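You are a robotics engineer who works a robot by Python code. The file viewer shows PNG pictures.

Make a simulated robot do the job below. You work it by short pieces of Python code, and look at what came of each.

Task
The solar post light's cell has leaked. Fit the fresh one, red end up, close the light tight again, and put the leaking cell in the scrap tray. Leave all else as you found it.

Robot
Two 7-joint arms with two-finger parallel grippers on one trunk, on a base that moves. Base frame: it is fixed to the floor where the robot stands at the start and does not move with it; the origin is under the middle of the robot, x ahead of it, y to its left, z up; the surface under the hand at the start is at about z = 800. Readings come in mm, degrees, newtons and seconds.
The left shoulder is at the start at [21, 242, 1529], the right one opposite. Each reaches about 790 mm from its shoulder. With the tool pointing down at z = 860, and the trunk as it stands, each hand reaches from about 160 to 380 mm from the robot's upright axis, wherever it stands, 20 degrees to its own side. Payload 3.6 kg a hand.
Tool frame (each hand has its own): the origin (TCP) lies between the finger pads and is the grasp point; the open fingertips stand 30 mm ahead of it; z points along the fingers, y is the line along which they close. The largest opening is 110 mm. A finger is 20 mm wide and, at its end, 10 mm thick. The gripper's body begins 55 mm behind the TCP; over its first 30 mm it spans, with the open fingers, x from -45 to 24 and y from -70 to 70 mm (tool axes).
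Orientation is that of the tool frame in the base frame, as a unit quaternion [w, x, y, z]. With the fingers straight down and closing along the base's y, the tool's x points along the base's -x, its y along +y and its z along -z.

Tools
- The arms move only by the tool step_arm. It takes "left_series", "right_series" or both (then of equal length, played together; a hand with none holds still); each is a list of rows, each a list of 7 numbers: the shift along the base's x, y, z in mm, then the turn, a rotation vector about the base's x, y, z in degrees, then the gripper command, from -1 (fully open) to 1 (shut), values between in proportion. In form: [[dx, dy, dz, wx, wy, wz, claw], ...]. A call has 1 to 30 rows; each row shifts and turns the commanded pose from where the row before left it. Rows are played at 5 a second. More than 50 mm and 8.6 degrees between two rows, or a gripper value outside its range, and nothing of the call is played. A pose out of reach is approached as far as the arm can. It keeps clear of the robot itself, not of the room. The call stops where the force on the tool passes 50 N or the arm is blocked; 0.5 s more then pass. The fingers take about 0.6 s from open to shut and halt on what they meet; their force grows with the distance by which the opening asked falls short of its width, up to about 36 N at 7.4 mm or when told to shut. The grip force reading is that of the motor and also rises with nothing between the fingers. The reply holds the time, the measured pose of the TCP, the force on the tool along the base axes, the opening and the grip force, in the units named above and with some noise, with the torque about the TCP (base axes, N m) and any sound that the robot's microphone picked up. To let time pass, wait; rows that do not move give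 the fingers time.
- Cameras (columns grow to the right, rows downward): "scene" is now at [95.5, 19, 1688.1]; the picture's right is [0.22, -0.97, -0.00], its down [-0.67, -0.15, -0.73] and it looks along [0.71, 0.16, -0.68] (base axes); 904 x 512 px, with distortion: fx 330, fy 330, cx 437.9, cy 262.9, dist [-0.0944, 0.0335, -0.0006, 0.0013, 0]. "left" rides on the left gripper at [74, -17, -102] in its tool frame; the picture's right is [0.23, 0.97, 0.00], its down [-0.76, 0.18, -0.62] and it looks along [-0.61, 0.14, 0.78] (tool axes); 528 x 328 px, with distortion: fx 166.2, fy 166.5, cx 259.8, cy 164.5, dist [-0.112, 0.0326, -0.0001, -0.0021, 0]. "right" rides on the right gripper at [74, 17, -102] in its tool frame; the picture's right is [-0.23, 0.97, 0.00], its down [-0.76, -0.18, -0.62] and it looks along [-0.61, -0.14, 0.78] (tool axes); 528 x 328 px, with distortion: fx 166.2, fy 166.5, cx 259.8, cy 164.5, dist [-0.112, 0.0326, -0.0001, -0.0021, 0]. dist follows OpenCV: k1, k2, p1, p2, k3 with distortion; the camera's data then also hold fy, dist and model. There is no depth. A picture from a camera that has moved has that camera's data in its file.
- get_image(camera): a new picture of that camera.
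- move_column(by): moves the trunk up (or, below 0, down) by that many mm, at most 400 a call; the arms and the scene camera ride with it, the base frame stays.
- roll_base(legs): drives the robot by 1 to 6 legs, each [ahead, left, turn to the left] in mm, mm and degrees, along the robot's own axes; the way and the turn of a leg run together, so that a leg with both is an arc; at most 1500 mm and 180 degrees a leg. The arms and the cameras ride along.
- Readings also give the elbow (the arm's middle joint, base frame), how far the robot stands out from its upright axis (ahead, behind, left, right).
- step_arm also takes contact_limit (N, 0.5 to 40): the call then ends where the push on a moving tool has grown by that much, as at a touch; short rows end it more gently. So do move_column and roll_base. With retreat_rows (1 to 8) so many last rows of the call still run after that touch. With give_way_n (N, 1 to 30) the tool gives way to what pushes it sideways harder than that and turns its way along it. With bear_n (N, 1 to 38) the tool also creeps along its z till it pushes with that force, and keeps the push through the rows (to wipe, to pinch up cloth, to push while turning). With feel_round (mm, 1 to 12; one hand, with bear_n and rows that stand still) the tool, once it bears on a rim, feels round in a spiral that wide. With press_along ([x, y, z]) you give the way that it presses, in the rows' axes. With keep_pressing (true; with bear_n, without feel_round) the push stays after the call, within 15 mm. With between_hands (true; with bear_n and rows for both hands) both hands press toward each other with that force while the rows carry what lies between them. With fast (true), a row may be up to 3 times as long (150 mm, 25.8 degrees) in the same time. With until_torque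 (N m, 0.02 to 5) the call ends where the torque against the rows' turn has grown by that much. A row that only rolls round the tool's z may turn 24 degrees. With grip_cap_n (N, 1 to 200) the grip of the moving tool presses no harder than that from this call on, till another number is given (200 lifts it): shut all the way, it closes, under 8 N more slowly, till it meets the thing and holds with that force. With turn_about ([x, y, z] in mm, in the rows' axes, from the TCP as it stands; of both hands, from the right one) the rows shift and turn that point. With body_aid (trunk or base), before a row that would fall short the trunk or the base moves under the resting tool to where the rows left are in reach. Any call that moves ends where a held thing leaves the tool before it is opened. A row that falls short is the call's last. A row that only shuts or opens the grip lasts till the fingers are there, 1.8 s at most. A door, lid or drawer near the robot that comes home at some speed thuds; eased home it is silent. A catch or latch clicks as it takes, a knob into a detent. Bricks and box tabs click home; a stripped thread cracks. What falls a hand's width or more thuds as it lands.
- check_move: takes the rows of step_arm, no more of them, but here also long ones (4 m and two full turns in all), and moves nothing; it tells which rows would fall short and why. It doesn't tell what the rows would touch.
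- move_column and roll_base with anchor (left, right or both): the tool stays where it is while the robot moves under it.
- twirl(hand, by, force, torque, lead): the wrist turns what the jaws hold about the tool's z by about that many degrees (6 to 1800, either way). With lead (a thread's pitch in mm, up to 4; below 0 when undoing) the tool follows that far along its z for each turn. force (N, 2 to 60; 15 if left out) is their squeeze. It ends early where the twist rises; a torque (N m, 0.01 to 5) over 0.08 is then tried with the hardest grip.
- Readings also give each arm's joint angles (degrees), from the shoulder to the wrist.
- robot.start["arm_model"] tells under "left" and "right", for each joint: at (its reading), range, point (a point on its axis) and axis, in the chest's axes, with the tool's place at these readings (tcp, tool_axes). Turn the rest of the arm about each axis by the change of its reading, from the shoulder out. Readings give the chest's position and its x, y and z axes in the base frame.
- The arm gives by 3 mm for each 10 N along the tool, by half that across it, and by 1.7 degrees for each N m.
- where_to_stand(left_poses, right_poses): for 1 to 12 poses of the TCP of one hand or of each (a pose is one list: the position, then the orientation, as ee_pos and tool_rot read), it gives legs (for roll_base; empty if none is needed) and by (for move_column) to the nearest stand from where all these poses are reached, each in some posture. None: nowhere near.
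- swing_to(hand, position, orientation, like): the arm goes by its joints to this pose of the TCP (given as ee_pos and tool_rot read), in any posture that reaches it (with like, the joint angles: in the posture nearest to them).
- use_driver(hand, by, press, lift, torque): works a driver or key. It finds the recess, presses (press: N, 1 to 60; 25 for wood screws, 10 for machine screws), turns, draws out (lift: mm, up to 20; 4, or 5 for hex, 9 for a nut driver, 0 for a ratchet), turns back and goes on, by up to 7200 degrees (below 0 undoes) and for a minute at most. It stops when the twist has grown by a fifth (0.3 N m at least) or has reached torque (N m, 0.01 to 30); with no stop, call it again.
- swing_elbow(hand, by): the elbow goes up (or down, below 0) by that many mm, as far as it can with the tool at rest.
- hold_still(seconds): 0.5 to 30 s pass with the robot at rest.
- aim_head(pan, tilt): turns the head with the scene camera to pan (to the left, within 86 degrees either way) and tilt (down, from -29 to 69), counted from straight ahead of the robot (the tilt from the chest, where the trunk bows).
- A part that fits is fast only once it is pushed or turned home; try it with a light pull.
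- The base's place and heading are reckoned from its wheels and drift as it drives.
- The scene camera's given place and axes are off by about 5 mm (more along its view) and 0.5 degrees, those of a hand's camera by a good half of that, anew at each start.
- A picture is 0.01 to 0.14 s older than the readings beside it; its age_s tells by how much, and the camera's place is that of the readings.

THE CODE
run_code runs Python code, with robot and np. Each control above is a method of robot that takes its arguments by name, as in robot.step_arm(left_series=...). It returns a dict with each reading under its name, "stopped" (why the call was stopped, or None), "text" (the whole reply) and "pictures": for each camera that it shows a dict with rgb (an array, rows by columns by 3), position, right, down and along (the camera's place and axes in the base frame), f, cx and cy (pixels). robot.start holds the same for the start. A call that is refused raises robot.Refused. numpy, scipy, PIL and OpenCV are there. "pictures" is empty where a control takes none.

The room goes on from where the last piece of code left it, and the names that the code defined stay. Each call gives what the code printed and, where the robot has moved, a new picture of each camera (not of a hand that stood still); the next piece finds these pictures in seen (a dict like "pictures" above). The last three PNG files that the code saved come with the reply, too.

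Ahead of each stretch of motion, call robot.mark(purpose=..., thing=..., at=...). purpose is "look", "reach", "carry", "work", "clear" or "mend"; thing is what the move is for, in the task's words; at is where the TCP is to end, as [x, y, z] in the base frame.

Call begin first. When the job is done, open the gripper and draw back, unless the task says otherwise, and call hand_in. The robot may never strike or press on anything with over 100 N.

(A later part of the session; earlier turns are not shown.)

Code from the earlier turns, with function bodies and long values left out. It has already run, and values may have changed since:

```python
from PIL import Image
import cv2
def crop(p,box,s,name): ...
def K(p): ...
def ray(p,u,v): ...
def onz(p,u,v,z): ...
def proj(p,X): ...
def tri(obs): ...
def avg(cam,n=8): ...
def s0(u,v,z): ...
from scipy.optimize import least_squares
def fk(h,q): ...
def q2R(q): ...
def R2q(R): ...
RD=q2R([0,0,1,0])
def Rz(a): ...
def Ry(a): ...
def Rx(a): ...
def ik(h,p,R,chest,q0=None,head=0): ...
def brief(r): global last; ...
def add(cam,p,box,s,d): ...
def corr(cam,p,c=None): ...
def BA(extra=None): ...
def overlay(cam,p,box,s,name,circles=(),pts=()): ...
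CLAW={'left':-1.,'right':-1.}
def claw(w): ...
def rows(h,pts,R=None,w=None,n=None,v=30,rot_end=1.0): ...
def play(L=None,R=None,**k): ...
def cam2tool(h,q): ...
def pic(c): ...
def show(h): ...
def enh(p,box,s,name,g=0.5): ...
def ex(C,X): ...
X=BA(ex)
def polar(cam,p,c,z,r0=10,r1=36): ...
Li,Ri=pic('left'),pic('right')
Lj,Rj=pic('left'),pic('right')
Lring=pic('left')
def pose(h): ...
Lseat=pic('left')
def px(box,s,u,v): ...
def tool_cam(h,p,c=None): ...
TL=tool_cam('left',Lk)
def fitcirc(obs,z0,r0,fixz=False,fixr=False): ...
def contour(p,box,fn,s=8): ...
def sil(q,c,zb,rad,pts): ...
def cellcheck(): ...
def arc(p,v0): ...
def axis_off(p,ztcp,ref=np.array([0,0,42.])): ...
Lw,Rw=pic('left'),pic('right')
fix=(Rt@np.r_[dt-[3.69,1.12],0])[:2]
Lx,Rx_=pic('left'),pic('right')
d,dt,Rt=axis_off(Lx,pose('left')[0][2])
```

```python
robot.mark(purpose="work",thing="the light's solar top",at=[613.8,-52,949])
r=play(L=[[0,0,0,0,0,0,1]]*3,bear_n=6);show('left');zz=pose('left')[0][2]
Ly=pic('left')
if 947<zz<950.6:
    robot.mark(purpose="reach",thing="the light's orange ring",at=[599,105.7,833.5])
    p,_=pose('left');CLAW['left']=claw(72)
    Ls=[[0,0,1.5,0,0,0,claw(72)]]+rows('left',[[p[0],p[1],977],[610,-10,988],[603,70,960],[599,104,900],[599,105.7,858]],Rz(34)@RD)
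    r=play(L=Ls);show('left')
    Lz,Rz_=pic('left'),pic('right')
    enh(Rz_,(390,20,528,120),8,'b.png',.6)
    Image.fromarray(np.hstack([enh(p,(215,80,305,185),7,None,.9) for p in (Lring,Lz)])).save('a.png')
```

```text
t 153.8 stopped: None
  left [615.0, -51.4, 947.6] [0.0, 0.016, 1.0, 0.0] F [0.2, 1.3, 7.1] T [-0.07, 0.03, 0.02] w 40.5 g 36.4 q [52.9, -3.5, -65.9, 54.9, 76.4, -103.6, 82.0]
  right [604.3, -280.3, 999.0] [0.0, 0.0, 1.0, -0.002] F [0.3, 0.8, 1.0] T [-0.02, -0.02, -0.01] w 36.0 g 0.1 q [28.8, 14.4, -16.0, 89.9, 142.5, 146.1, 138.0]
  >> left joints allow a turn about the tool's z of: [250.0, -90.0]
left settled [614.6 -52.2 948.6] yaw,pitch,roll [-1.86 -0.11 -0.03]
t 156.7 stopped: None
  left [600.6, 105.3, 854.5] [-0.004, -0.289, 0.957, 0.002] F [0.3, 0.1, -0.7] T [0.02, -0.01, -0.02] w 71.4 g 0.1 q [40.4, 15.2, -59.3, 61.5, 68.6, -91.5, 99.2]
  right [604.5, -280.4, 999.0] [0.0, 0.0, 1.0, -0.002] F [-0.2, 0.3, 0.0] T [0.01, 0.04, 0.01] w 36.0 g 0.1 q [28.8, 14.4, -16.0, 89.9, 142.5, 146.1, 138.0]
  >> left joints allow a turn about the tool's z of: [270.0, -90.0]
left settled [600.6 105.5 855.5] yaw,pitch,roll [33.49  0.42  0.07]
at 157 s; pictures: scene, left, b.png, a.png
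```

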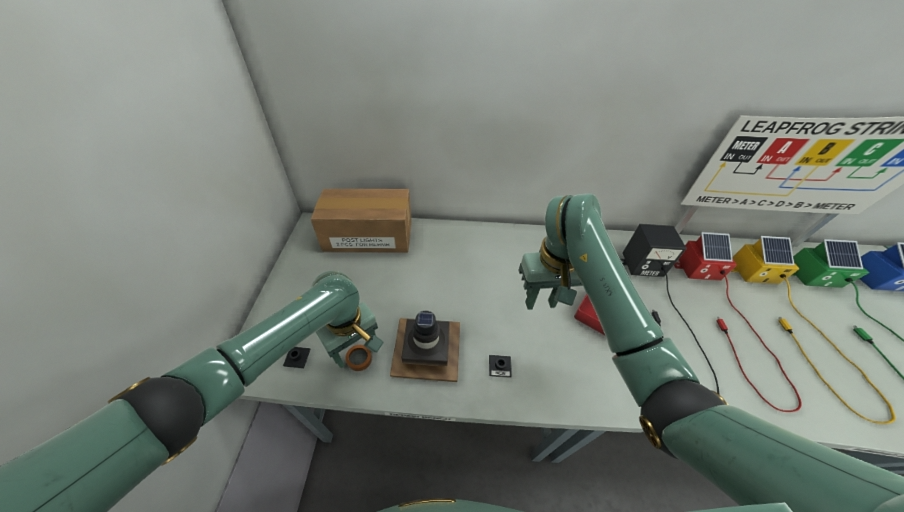

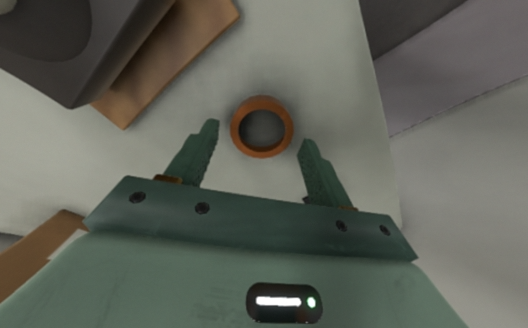

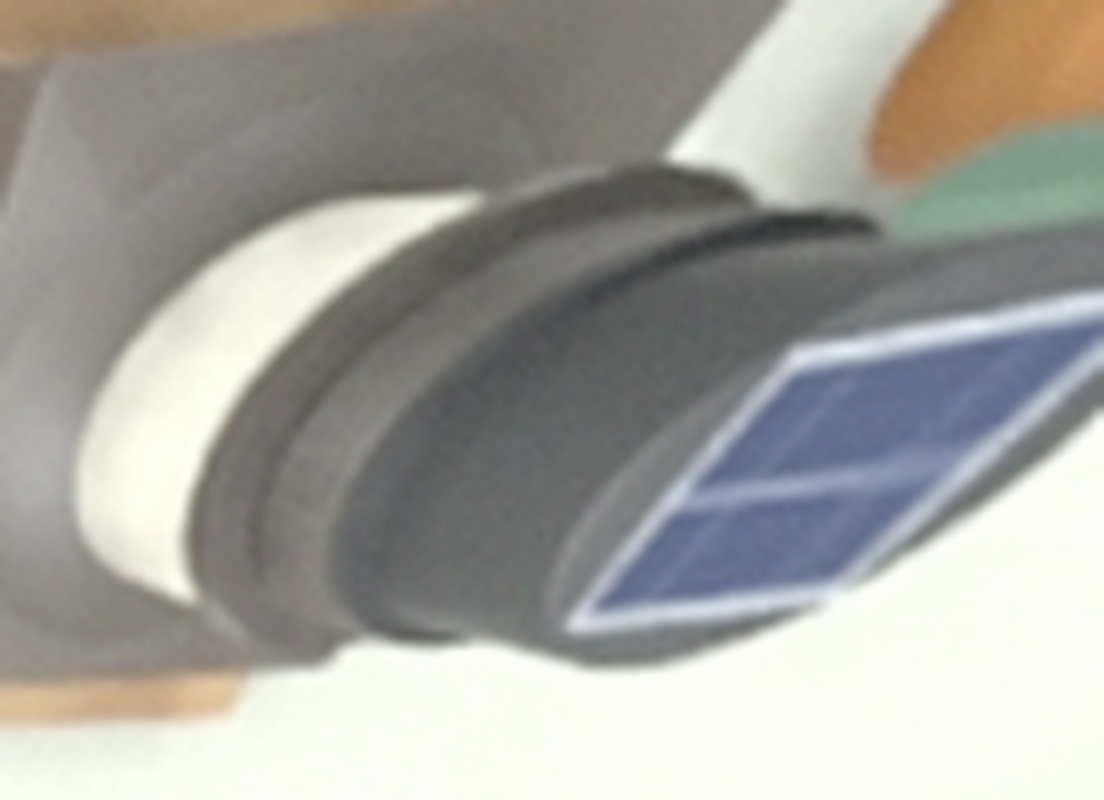

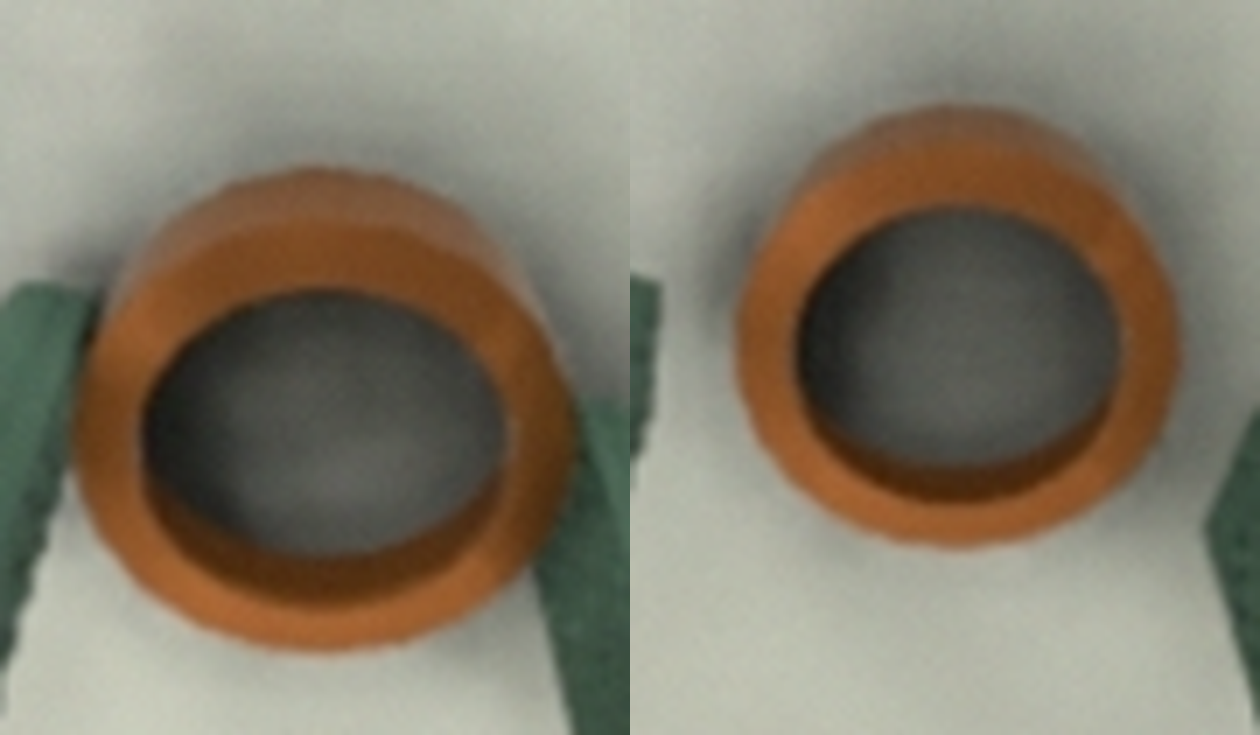

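```python
def ringfit(p):
    a=cv2.resize(p['rgb'][85:185,215:305].astype(np.float32),None,fx=6,fy=6,interpolation=cv2.INTER_CUBIC)
    m=((a[...,0]-a[...,2])/(a.sum(2)+30)>0.17).astype(np.uint8)
    c=max(cv2.findContours(m,cv2.RETR_EXTERNAL,cv2.CHAIN_APPROX_NONE)[0],key=cv2.contourArea)[::8,0];c=(c+.5)/6-.5+[215,85]
    c=c[c[:,1]>c[:,1].mean()+2]
    s=least_squares(lambda x:[np.linalg.norm(onz(TL,u,v,x[2])[:2]-x[:2])-28.5 for u,v in c],[0,0,20],loss='soft_l1',f_scale=.3);return s.x
def ring4(pts,z):
    W=np.array([onz(TL,*px((215,80),7,*q),z)[:2] for q in pts]);return least_squares(lambda x:np.linalg.norm(W-x[:2],axis=1)-x[2],[0,0,21]).x
p,Rt=pose('left')
ref=ring4([(141,440),(325,291),(513,440),(325,607)],17.5);now=ring4([(167,355),(330,206),(493,355),(328,503)],17.5+p[2]-833.9)
print(ref,now,ringfit(Lring),ringfit(Lz))
ringw=p+Rt@np.r_[now[:2],17.5+p[2]-833.9];R34=Rz(34)@RD;tg=ringw-R34@np.r_[ref[:2],17.5];print(tg)
r=play(L=rows('left',tg,R34,w=68,n=3));show('left')
r=play(L=[[0,0,0,0,0,0,1]],grip_cap_n=28);show('left')
L10=pic('left');print(ringfit(L10))
Image.fromarray(np.hstack([enh(p,(215,80,305,185),7,None,.9) for p in (Lring,L10)])).save('a.png')
```

```text
[ 0.08067164  1.83778776 21.6669541 ] [ 1.74313277  1.95265463 21.46675825] [ 1.77065847  1.1303024  14.76105768] [ 2.74322823  1.44113121 36.71245589]
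[598.92316243 104.70972758 833.92044875]
t 157.8 stopped: None
  left [598.1, 105.7, 833.9] [0.0, -0.293, 0.956, 0.0] F [0.2, 0.8, -0.4] T [-0.01, 0.04, 0.04] w 68.7 g 0.0 q [39.6, 13.5, -59.9, 57.2, 65.7, -86.6, 96.6]
  right [604.5, -280.4, 998.9] [0.0, 0.0, 1.0, -0.002] F [-0.1, 0.0, 0.3] T [-0.03, -0.01, 0.01] w 36.0 g 0.2 q [28.8, 14.4, -16.0, 89.9, 142.5, 146.1, 138.0]
  >> left joints allow a turn about the tool's z of: [270.0, -80.0]
left settled [597.1 104.7 834.4] yaw,pitch,roll [3.406e+01 1.000e-02 4.000e-02]
t 159.0 stopped: None
  left [597.6, 104.0, 834.3] [0.004, -0.298, 0.955, -0.001] F [0.5, 0.3, 1.0] T [-0.02, 0.0, 0.0] w 57.2 g 24.4 q [39.3, 13.8, -59.8, 57.9, 65.3, -86.5, 97.4]
  right [604.5, -280.4, 998.8] [-0.001, 0.0, 1.0, -0.001] F [0.2, 0.2, -0.5] T [-0.01, -0.02, 0.02] w 36.0 g 0.1 q [28.8, 14.4, -16.0, 89.9, 142.5, 146.1, 138.0]
  >> left joints allow a turn about the tool's z of: [270.0, -80.0]
left settled [597.2 104.1 835.9] yaw,pitch,roll [34.57 -0.36 -0.06]
[ 0.58243841  1.06558628 15.5677704 ]
at 159 s; pictures: scene, left, a.png
```

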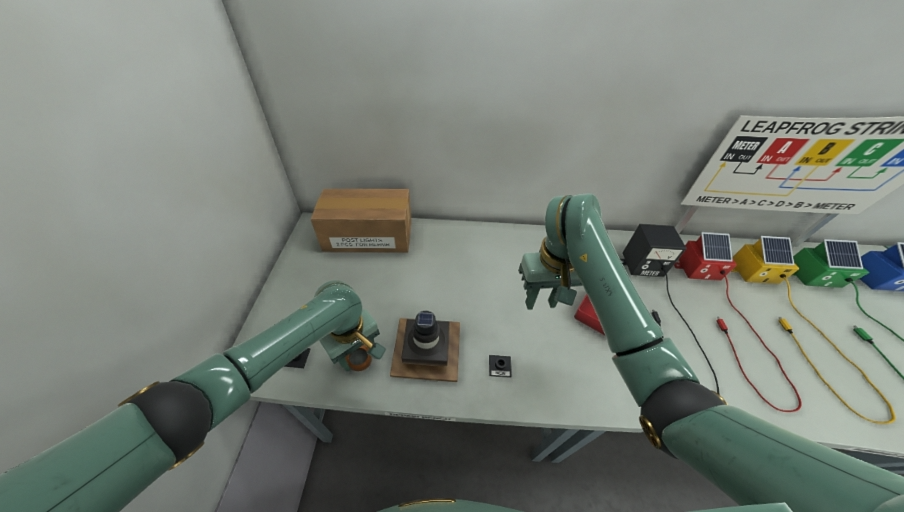

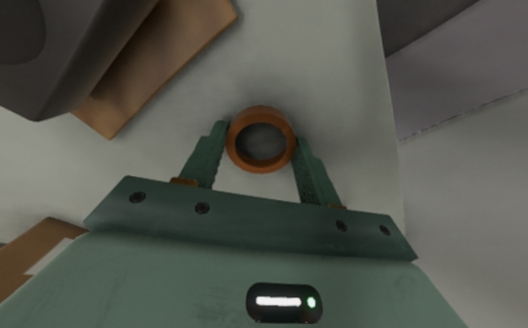

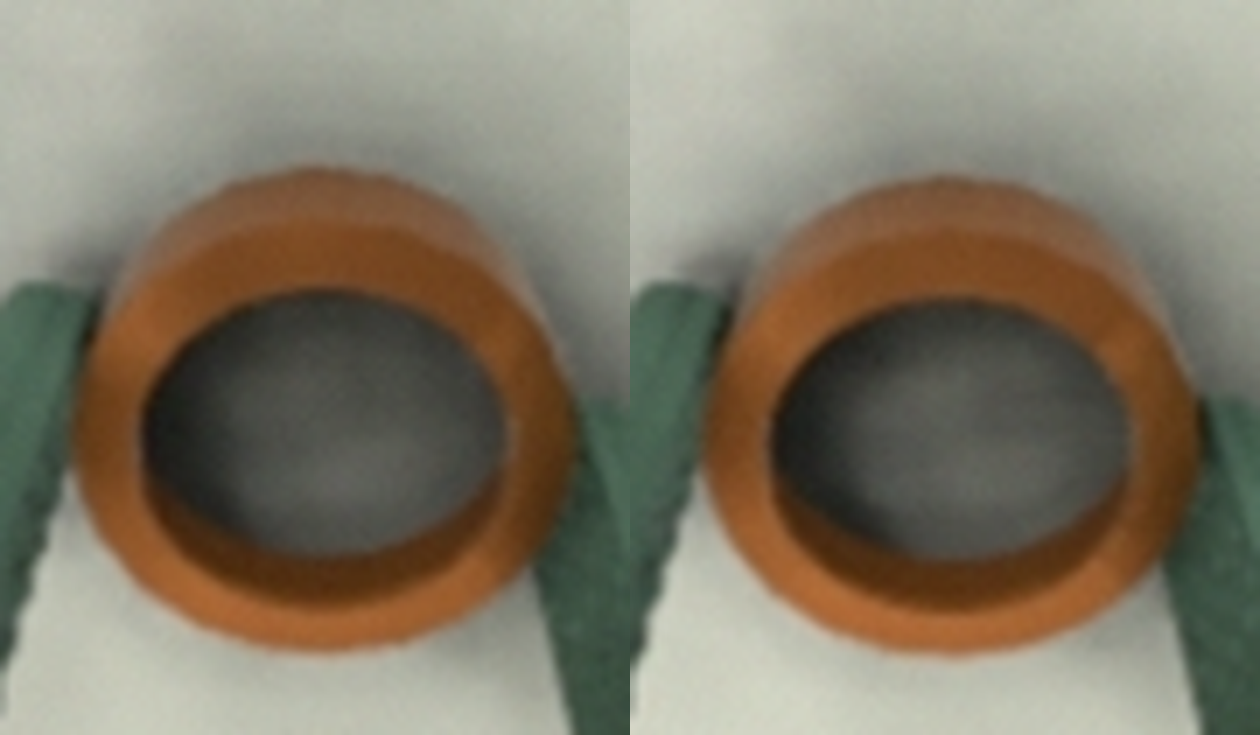

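```python
robot.mark(purpose="carry",thing="the light's orange ring",at=[611.7,-52.7,938])
p,_=pose('left')
r=play(L=rows('left',[[p[0],p[1],880],[601,85,945],[607,20,988],[611.5,-45,990],[611.7,-52.7,982]],R34));show('left')
L11,R11=pic('left'),pic('right')
d,dt,Rt=axis_off(L11,pose('left')[0][2]);fix=(Rt@np.r_[dt-[1.0,.6],0])[:2];print(dt,fix,ringfit(L11))
Image.fromarray(np.hstack([enh(p,(215,70,305,185),7,None,.6) for p in (Lj,L11)])).save('a.png')
```

```text
t 161.5 stopped: None
  left [610.3, -53.6, 980.4] [-0.002, -0.292, 0.956, 0.0] F [0.1, 0.7, -0.3] T [-0.01, 0.02, 0.02] w 57.2 g 24.5 q [52.8, -2.2, -62.4, 62.0, 79.7, -112.9, 124.2]
  right [604.6, -280.5, 998.8] [-0.001, 0.0, 1.0, -0.002] F [-1.5, -0.5, 0.2] T [0.05, -0.03, -0.02] w 36.0 g 0.0 q [28.8, 14.4, -15.9, 89.8, 142.5, 146.0, 138.0]
  >> left joints allow a turn about the tool's z of: [290.0, -50.0]
left settled [610.3 -53.6 981.8] yaw,pitch,roll [33.91  0.14  0.06]
[-0.39783268 -0.36937335] [ 1.70088196 -0.02459845] [ 0.71474672  0.97399306 15.68121218]
at 162 s; pictures: scene, left, a.png
```

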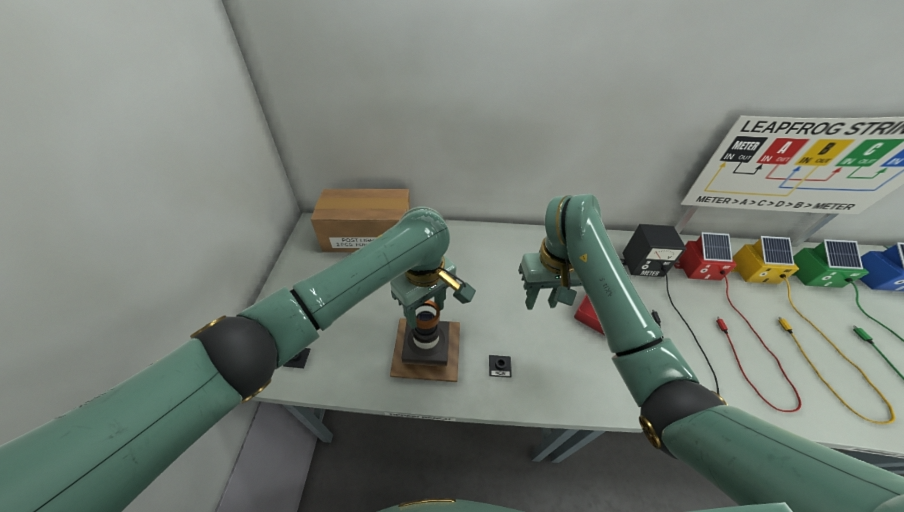

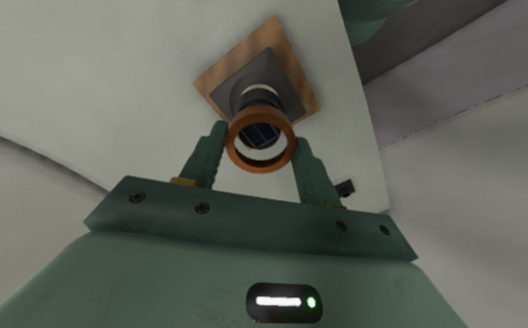

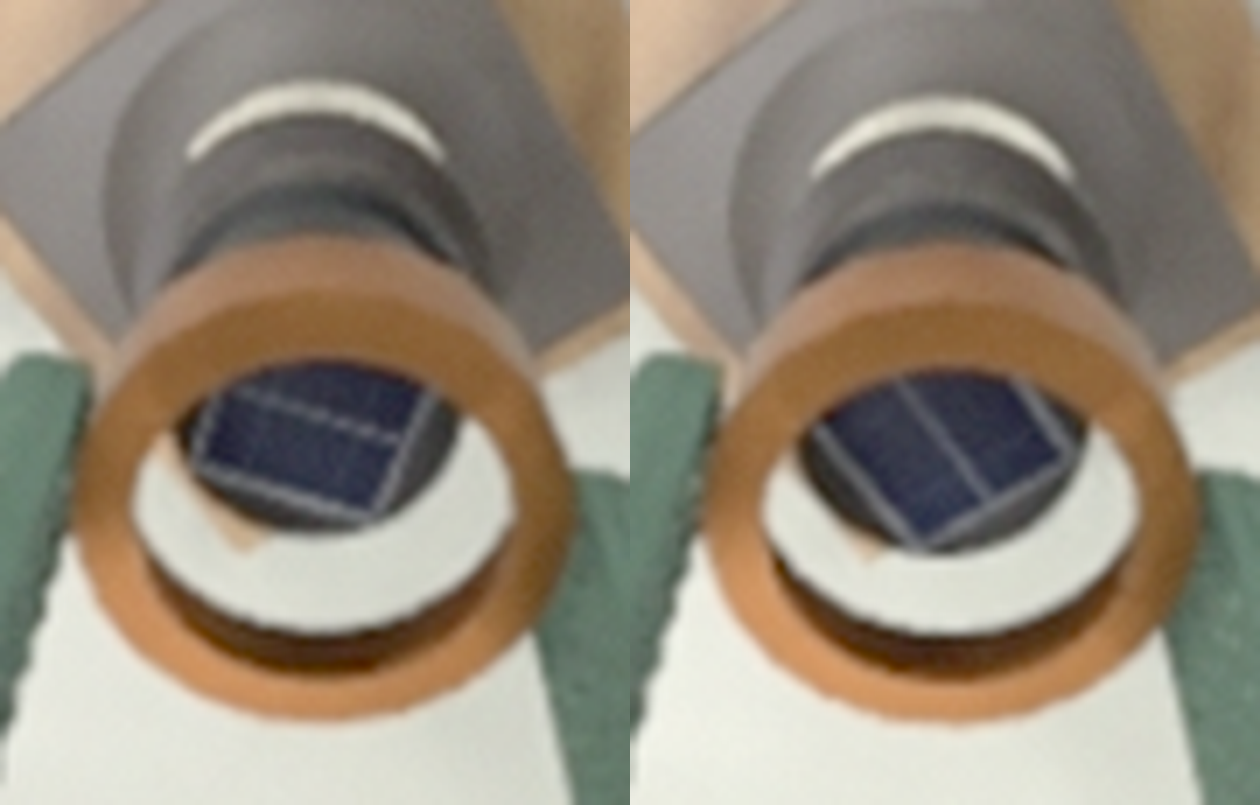

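```python
r=play(L=[[.7,0,-5,0,0,0,1],[.3,0,-7,0,0,0,1],[0,0,-5,0,0,0,1],[0,0,-2.5,0,0,0,1]],contact_limit=3);show('left')
L12,R12=pic('left'),pic('right')
d,dt,Rt=axis_off(L12,pose('left')[0][2]);fix=(Rt@np.r_[dt-[1.0,.6],0])[:2];print(dt,fix,ringfit(L12))
enh(L12,(215,70,305,185),8,'a.png',.6)
```

```text
t 162.8 stopped: None
  left [611.1, -51.8, 960.7] [-0.002, -0.292, 0.956, 0.0] F [-0.7, 0.4, -0.8] T [-0.01, 0.0, -0.02] w 57.2 g 24.3 q [51.8, -3.0, -62.9, 58.4, 76.6, -108.4, 120.4]
  right [604.5, -280.4, 998.9] [-0.001, 0.0, 1.0, -0.001] F [-0.4, -0.9, 1.1] T [-0.01, 0.05, 0.0] w 36.0 g 0.1 q [28.8, 14.4, -15.9, 89.8, 142.5, 146.0, 138.0]
  >> left joints allow a turn about the tool's z of: [290.0, -50.0]
left settled [611.  -51.8 961.4] yaw,pitch,roll [33.94  0.19  0.04]
[ 0.65339337 -0.39080931] [ 0.84078073 -0.6284237 ] [ 0.86013336  0.94204158 15.52040357]
at 163 s; pictures: scene, left, a.png
```

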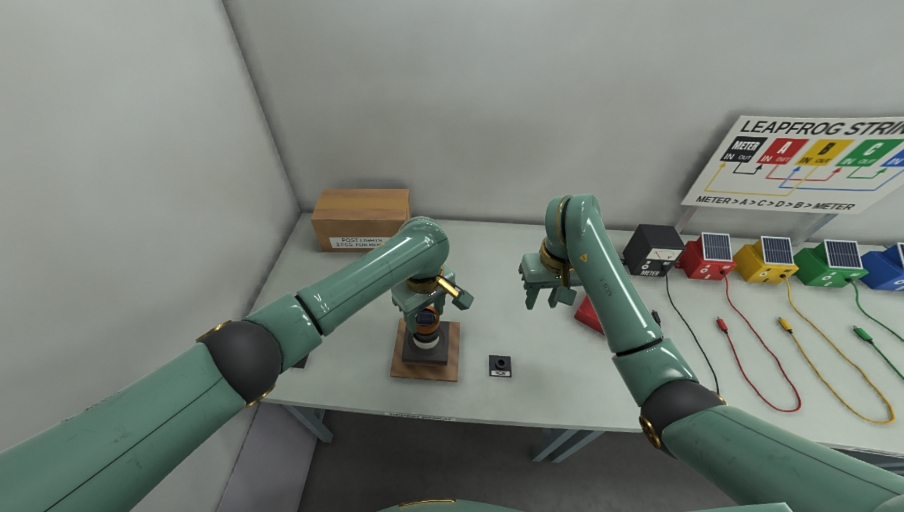

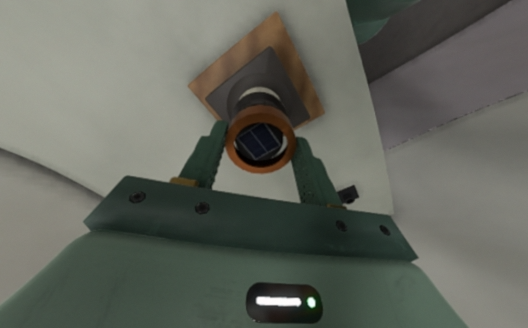

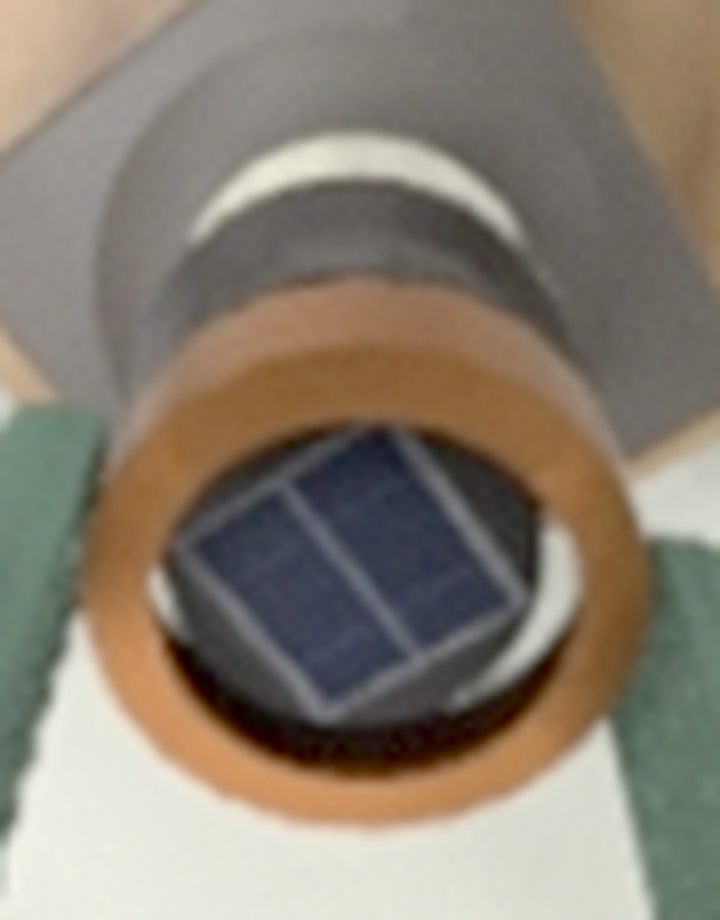

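```python
p,Rt=pose('left')
pc=np.mean([onz(TL,*px((215,70),8,*q),p[2]-936.7) for q in [(176,546),(527,604)]],0)
W=np.array([onz(TL,*px((215,70),8,*q),18.3)[:2] for q in [(147,580),(585,590),(365,423),(365,778)]]);rc=least_squares(lambda x:np.linalg.norm(W-x[:2],axis=1)-x[2],[0,0,21]).x
f2=(Rt@np.r_[pc[:2]-rc[:2],0])[:2];print(pc,rc,f2)
f=0.6*(f2+fix)/2
r=play(L=[[f[0],f[1],-1.5,0,0,0,1]]+[[0,0,-2,0,0,0,1]]*3+[[0,0,-3,0,0,0,1]]*7,contact_limit=4);show('left')
L13,R13=pic('left'),pic('right')
d,dt,Rt=axis_off(L13,pose('left')[0][2]);fix=(Rt@np.r_[dt-[1.0,.6],0])[:2];print(dt,fix,ringfit(L13))
Image.fromarray(np.hstack([enh(p,(215,70,305,185),7,None,.6) for p in (Li,L13)])).save('a.png')
enh(R13,(390,20,528,120),8,'b.png',.6)
```

```text
[-0.53964556 -0.14855678 24.73642439] [-1.32401629  1.32299513 22.08894002] [ 0.17097503 -1.65875451]
t 165.8 stopped: stopped in row 11 (left hand): the force on the tool changed by as much as was asked; the commanded pose now lies on the row's line, as far along as the tool got
  left [613.3, -52.6, 936.0] [-0.002, -0.292, 0.956, 0.0] F [-1.4, -0.3, -1.3] T [0.0, -0.01, -0.01] w 57.2 g 24.8 q [51.0, -4.6, -63.6, 52.7, 73.0, -102.3, 115.5]
  right [604.5, -280.4, 998.8] [-0.001, 0.0, 1.0, -0.001] F [0.6, -0.4, -0.1] T [-0.01, 0.02, -0.01] w 36.0 g 0.1 q [28.8, 14.4, -15.9, 89.8, 142.5, 146.0, 138.0]
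  >> left joints allow a turn about the tool's z of: [290.0, -60.0]
  >> stopped in row 11 (left hand): the force on the tool changed by as much as was asked; the commanded pose now lies on the row's line, as far along as the tool got
left settled [612.3 -52.7 936. ] yaw,pitch,roll [33.94  0.15  0.  ]
[1.95675005 0.51190149] [-0.74452569 -0.60729721] [-0.38003415  1.22470132 18.35038527]
at 166 s; pictures: scene, left, a.png, b.png
```

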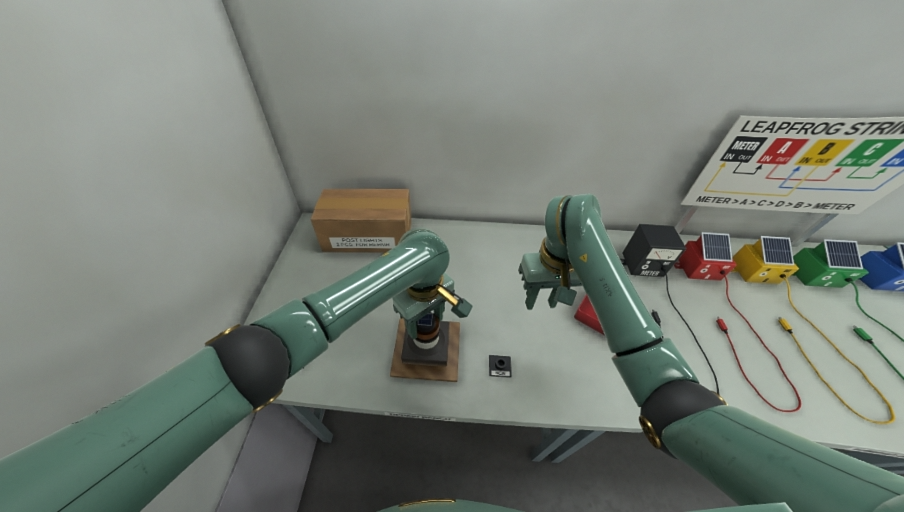

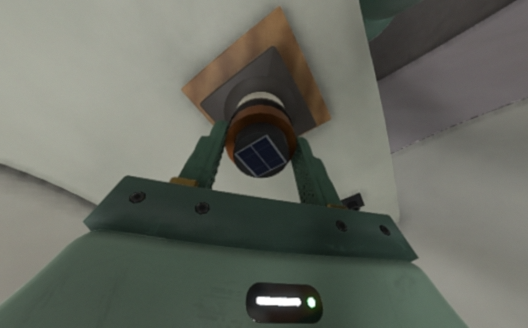

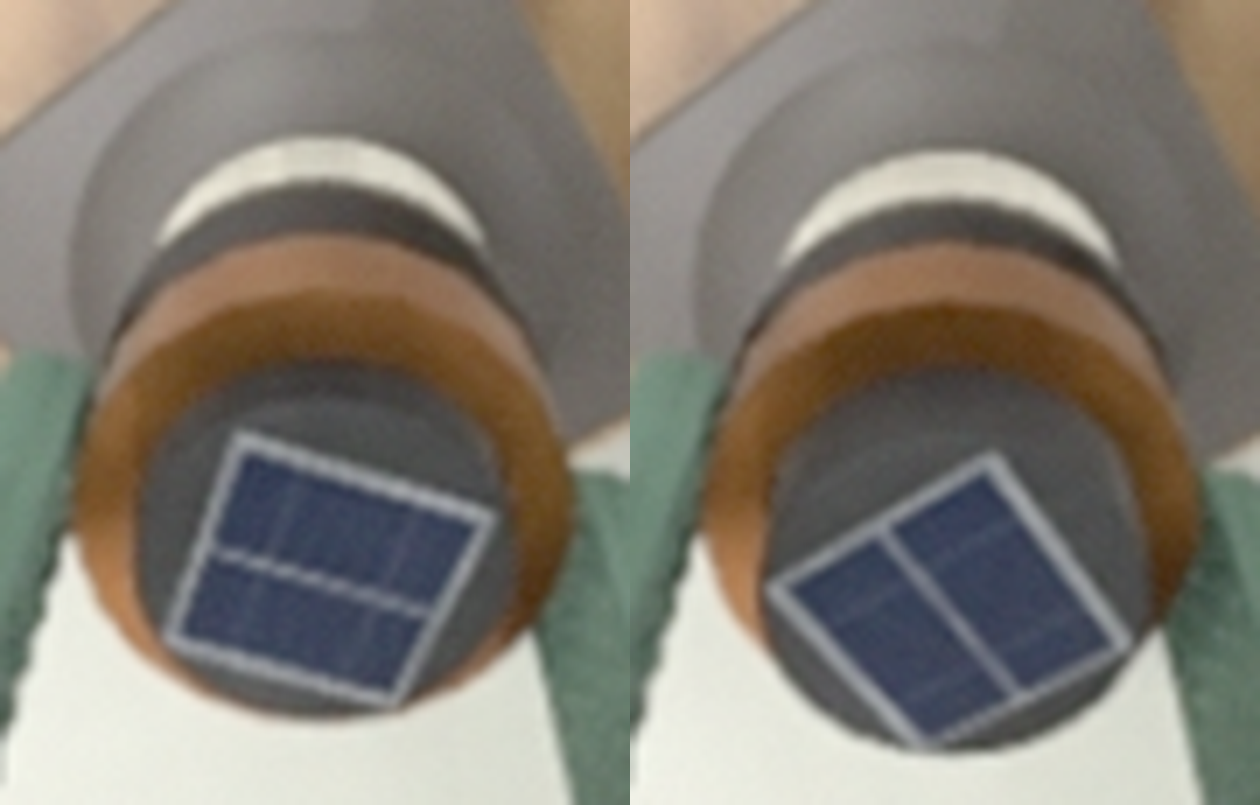

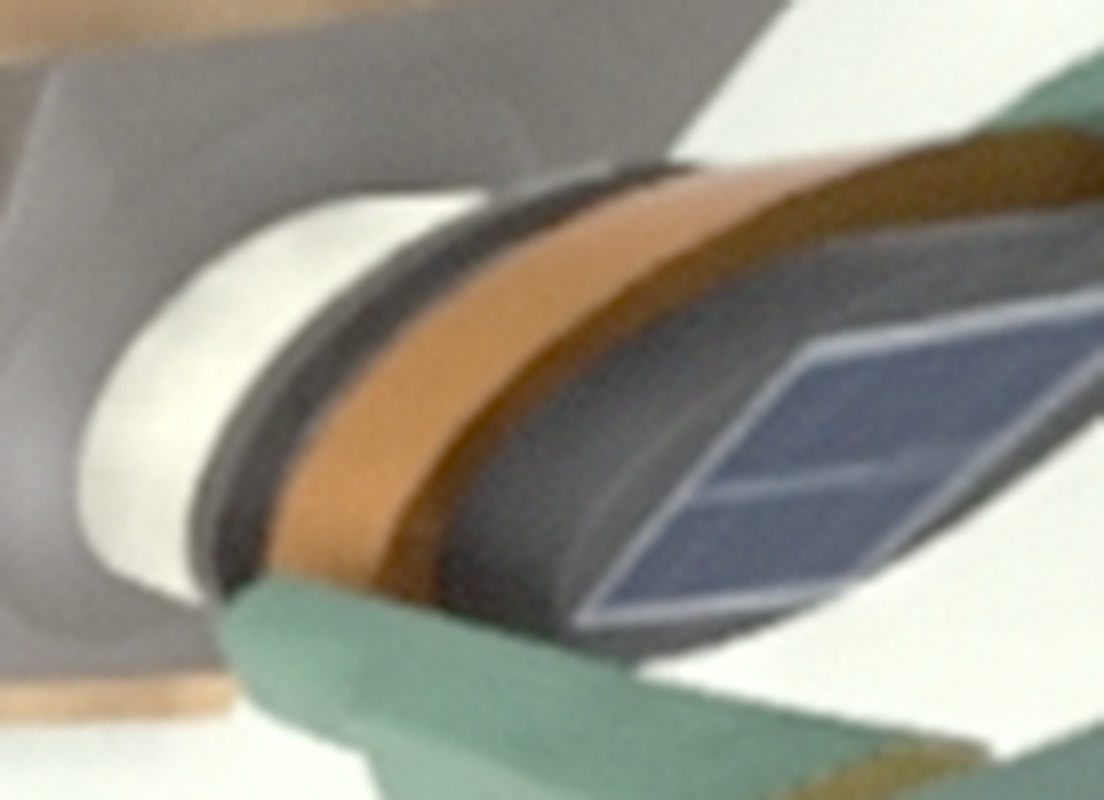

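```python
robot.mark(purpose="work",thing="the light's orange ring",at=[612,-52.7,931])
A=[6,12]+[18]*13+[12]
r=play(L=[[-.3*(i==0),-.2*(i==0),0,0,0,-a,1] for i,a in enumerate(A)],bear_n=6,until_torque=0.3,grip_cap_n=200);show('left')
L14,R14=pic('left'),pic('right')
Image.fromarray(np.vstack([enh(p,(390,25,528,110),7,None,.6) for p in (R13,R14)])).save('b.png')
overlay('left',L14,(170,0,350,195),5,'a.png',[],[X[k] for k in X])
```

```text
t 169.5 stopped: None
  left [613.4, -51.9, 933.1] [0.002, 0.906, -0.423, 0.002] F [0.0, 1.1, 5.7] T [0.05, 0.06, 0.03] w 56.6 g 35.2 q [56.3, -2.7, -75.7, 52.3, 81.4, -95.4, -147.4]
  right [604.3, -280.4, 999.0] [0.0, 0.0, 1.0, -0.002] F [0.0, 0.3, -0.8] T [0.01, -0.01, -0.02] w 36.0 g 0.1 q [28.8, 14.4, -15.9, 89.8, 142.5, 146.0, 138.0]
  >> left joints allow a turn about the tool's z of: [20.0, -330.0]
left settled [612.3 -52.7 933.3] yaw,pitch,roll [ 1.3003e+02  4.0000e-02 -2.3000e-01]
at 169 s; pictures: scene, left, b.png, a.png
```

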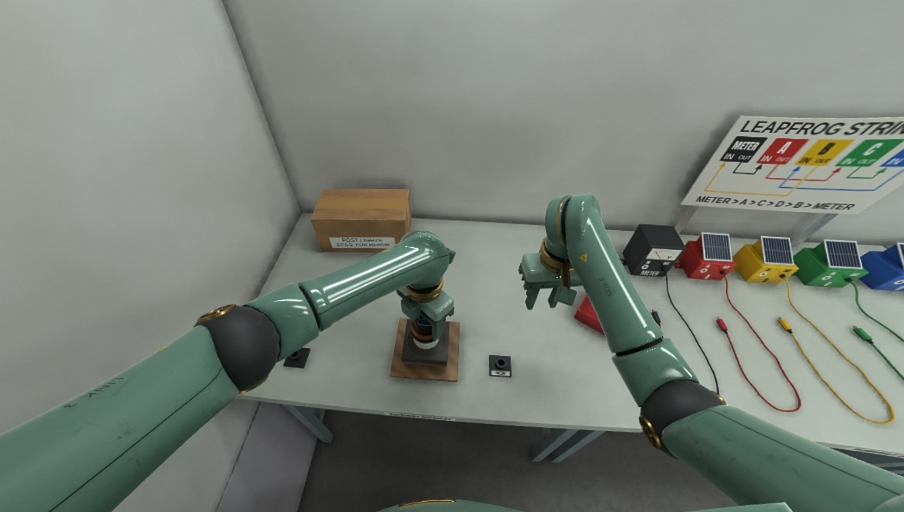

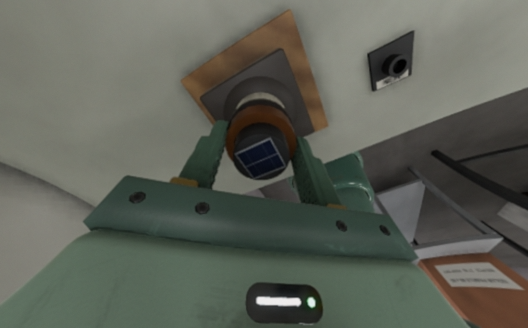

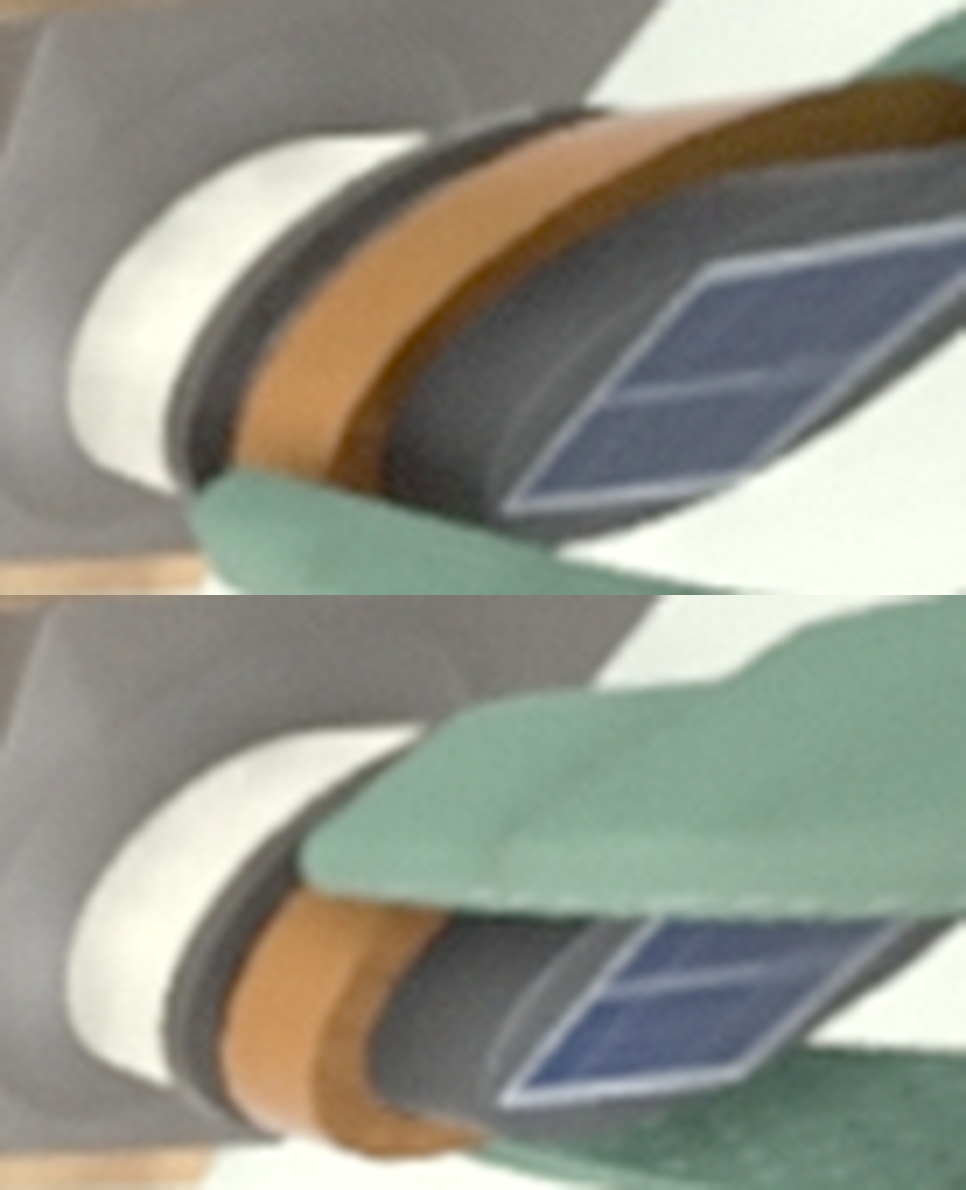

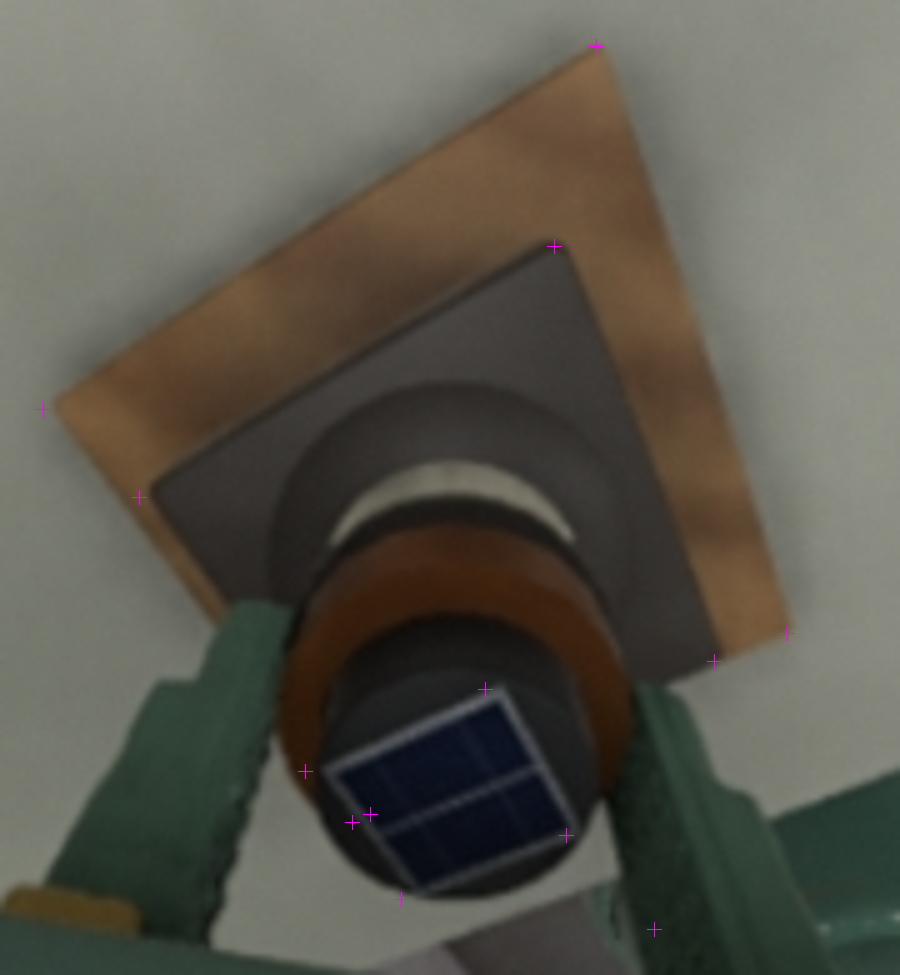

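```python
c=claw(68)
r=play(L=[[0,0,2,0,0,0,c]]+[[0,0,0,0,0,a,c] for a in [12]+[24]*10+[12]]);show('left')
r=play(L=[[0,0,0,0,0,0,1]])
A=[6,12]+[15]*15+[12,9]
r=play(L=[[0,0,0,0,0,-a,1] for a in A],bear_n=6,until_torque=0.2);show('left')
L15,R15=pic('left'),pic('right')
Image.fromarray(np.vstack([enh(p,(390,25,528,110),7,None,.6) for p in (R14,R15)])).save('b.png')
overlay('left',L15,(170,0,350,195),5,'a.png',[],[X[k] for k in X])
```

```text
t 172.6 stopped: None
  left [613.0, -52.9, 932.6] [-0.004, -0.295, 0.956, 0.001] F [0.2, -0.2, -0.2] T [-0.02, -0.01, 0.03] w 67.5 g 0.1 q [47.2, -6.8, -55.0, 52.4, 66.1, -105.8, 113.6]
  right [604.6, -280.5, 998.9] [-0.001, 0.0, 1.0, -0.001] F [0.1, 0.9, 0.8] T [0.01, -0.01, 0.02] w 36.0 g 0.1 q [28.8, 14.4, -16.0, 89.9, 142.5, 146.1, 138.0]
  >> left joints allow a turn about the tool's z of: [290.0, -60.0]
left settled [612.1 -52.9 934. ] yaw,pitch,roll [34.21  0.47 -0.07]
t 173.5 stopped: None
  left [613.4, -53.0, 932.9] [-0.003, -0.291, 0.957, 0.002] F [0.2, -0.2, 0.6] T [-0.02, 0.12, -0.05] w 56.3 g 35.4 q [47.3, -6.9, -55.0, 52.2, 66.1, -105.8, 113.1]
  right [604.5, -280.5, 998.9] [-0.001, 0.0, 1.0, -0.001] F [-0.6, 0.1, 0.0] T [0.01, 0.0, 0.02] w 36.0 g 0.1 q [28.8, 14.4, -16.0, 89.9, 142.5, 146.1, 138.0]
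  >> left joints allow a turn about the tool's z of: [290.0, -60.0]
t 177.7 stopped: None
  left [612.1, -52.2, 931.1] [0.004, 0.906, -0.424, 0.001] F [2.8, -0.5, 6.4] T [0.03, 0.03, 0.05] w 56.3 g 35.8 q [54.9, -3.0, -73.1, 52.2, 79.4, -96.4, -148.0]
  right [604.7, -280.5, 998.8] [-0.001, 0.0, 1.0, -0.001] F [-0.2, 0.1, 0.2] T [0.02, 0.0, 0.01] w 36.0 g 0.0 q [28.8, 14.4, -16.0, 89.9, 142.5, 146.1, 138.0]
  >> left joints allow a turn about the tool's z of: [20.0, -330.0]
left settled [612.1 -51.8 932. ] yaw,pitch,roll [ 1.2984e+02  1.1000e-01 -3.5000e-01]
at 178 s; pictures: scene, b.png, a.png
```

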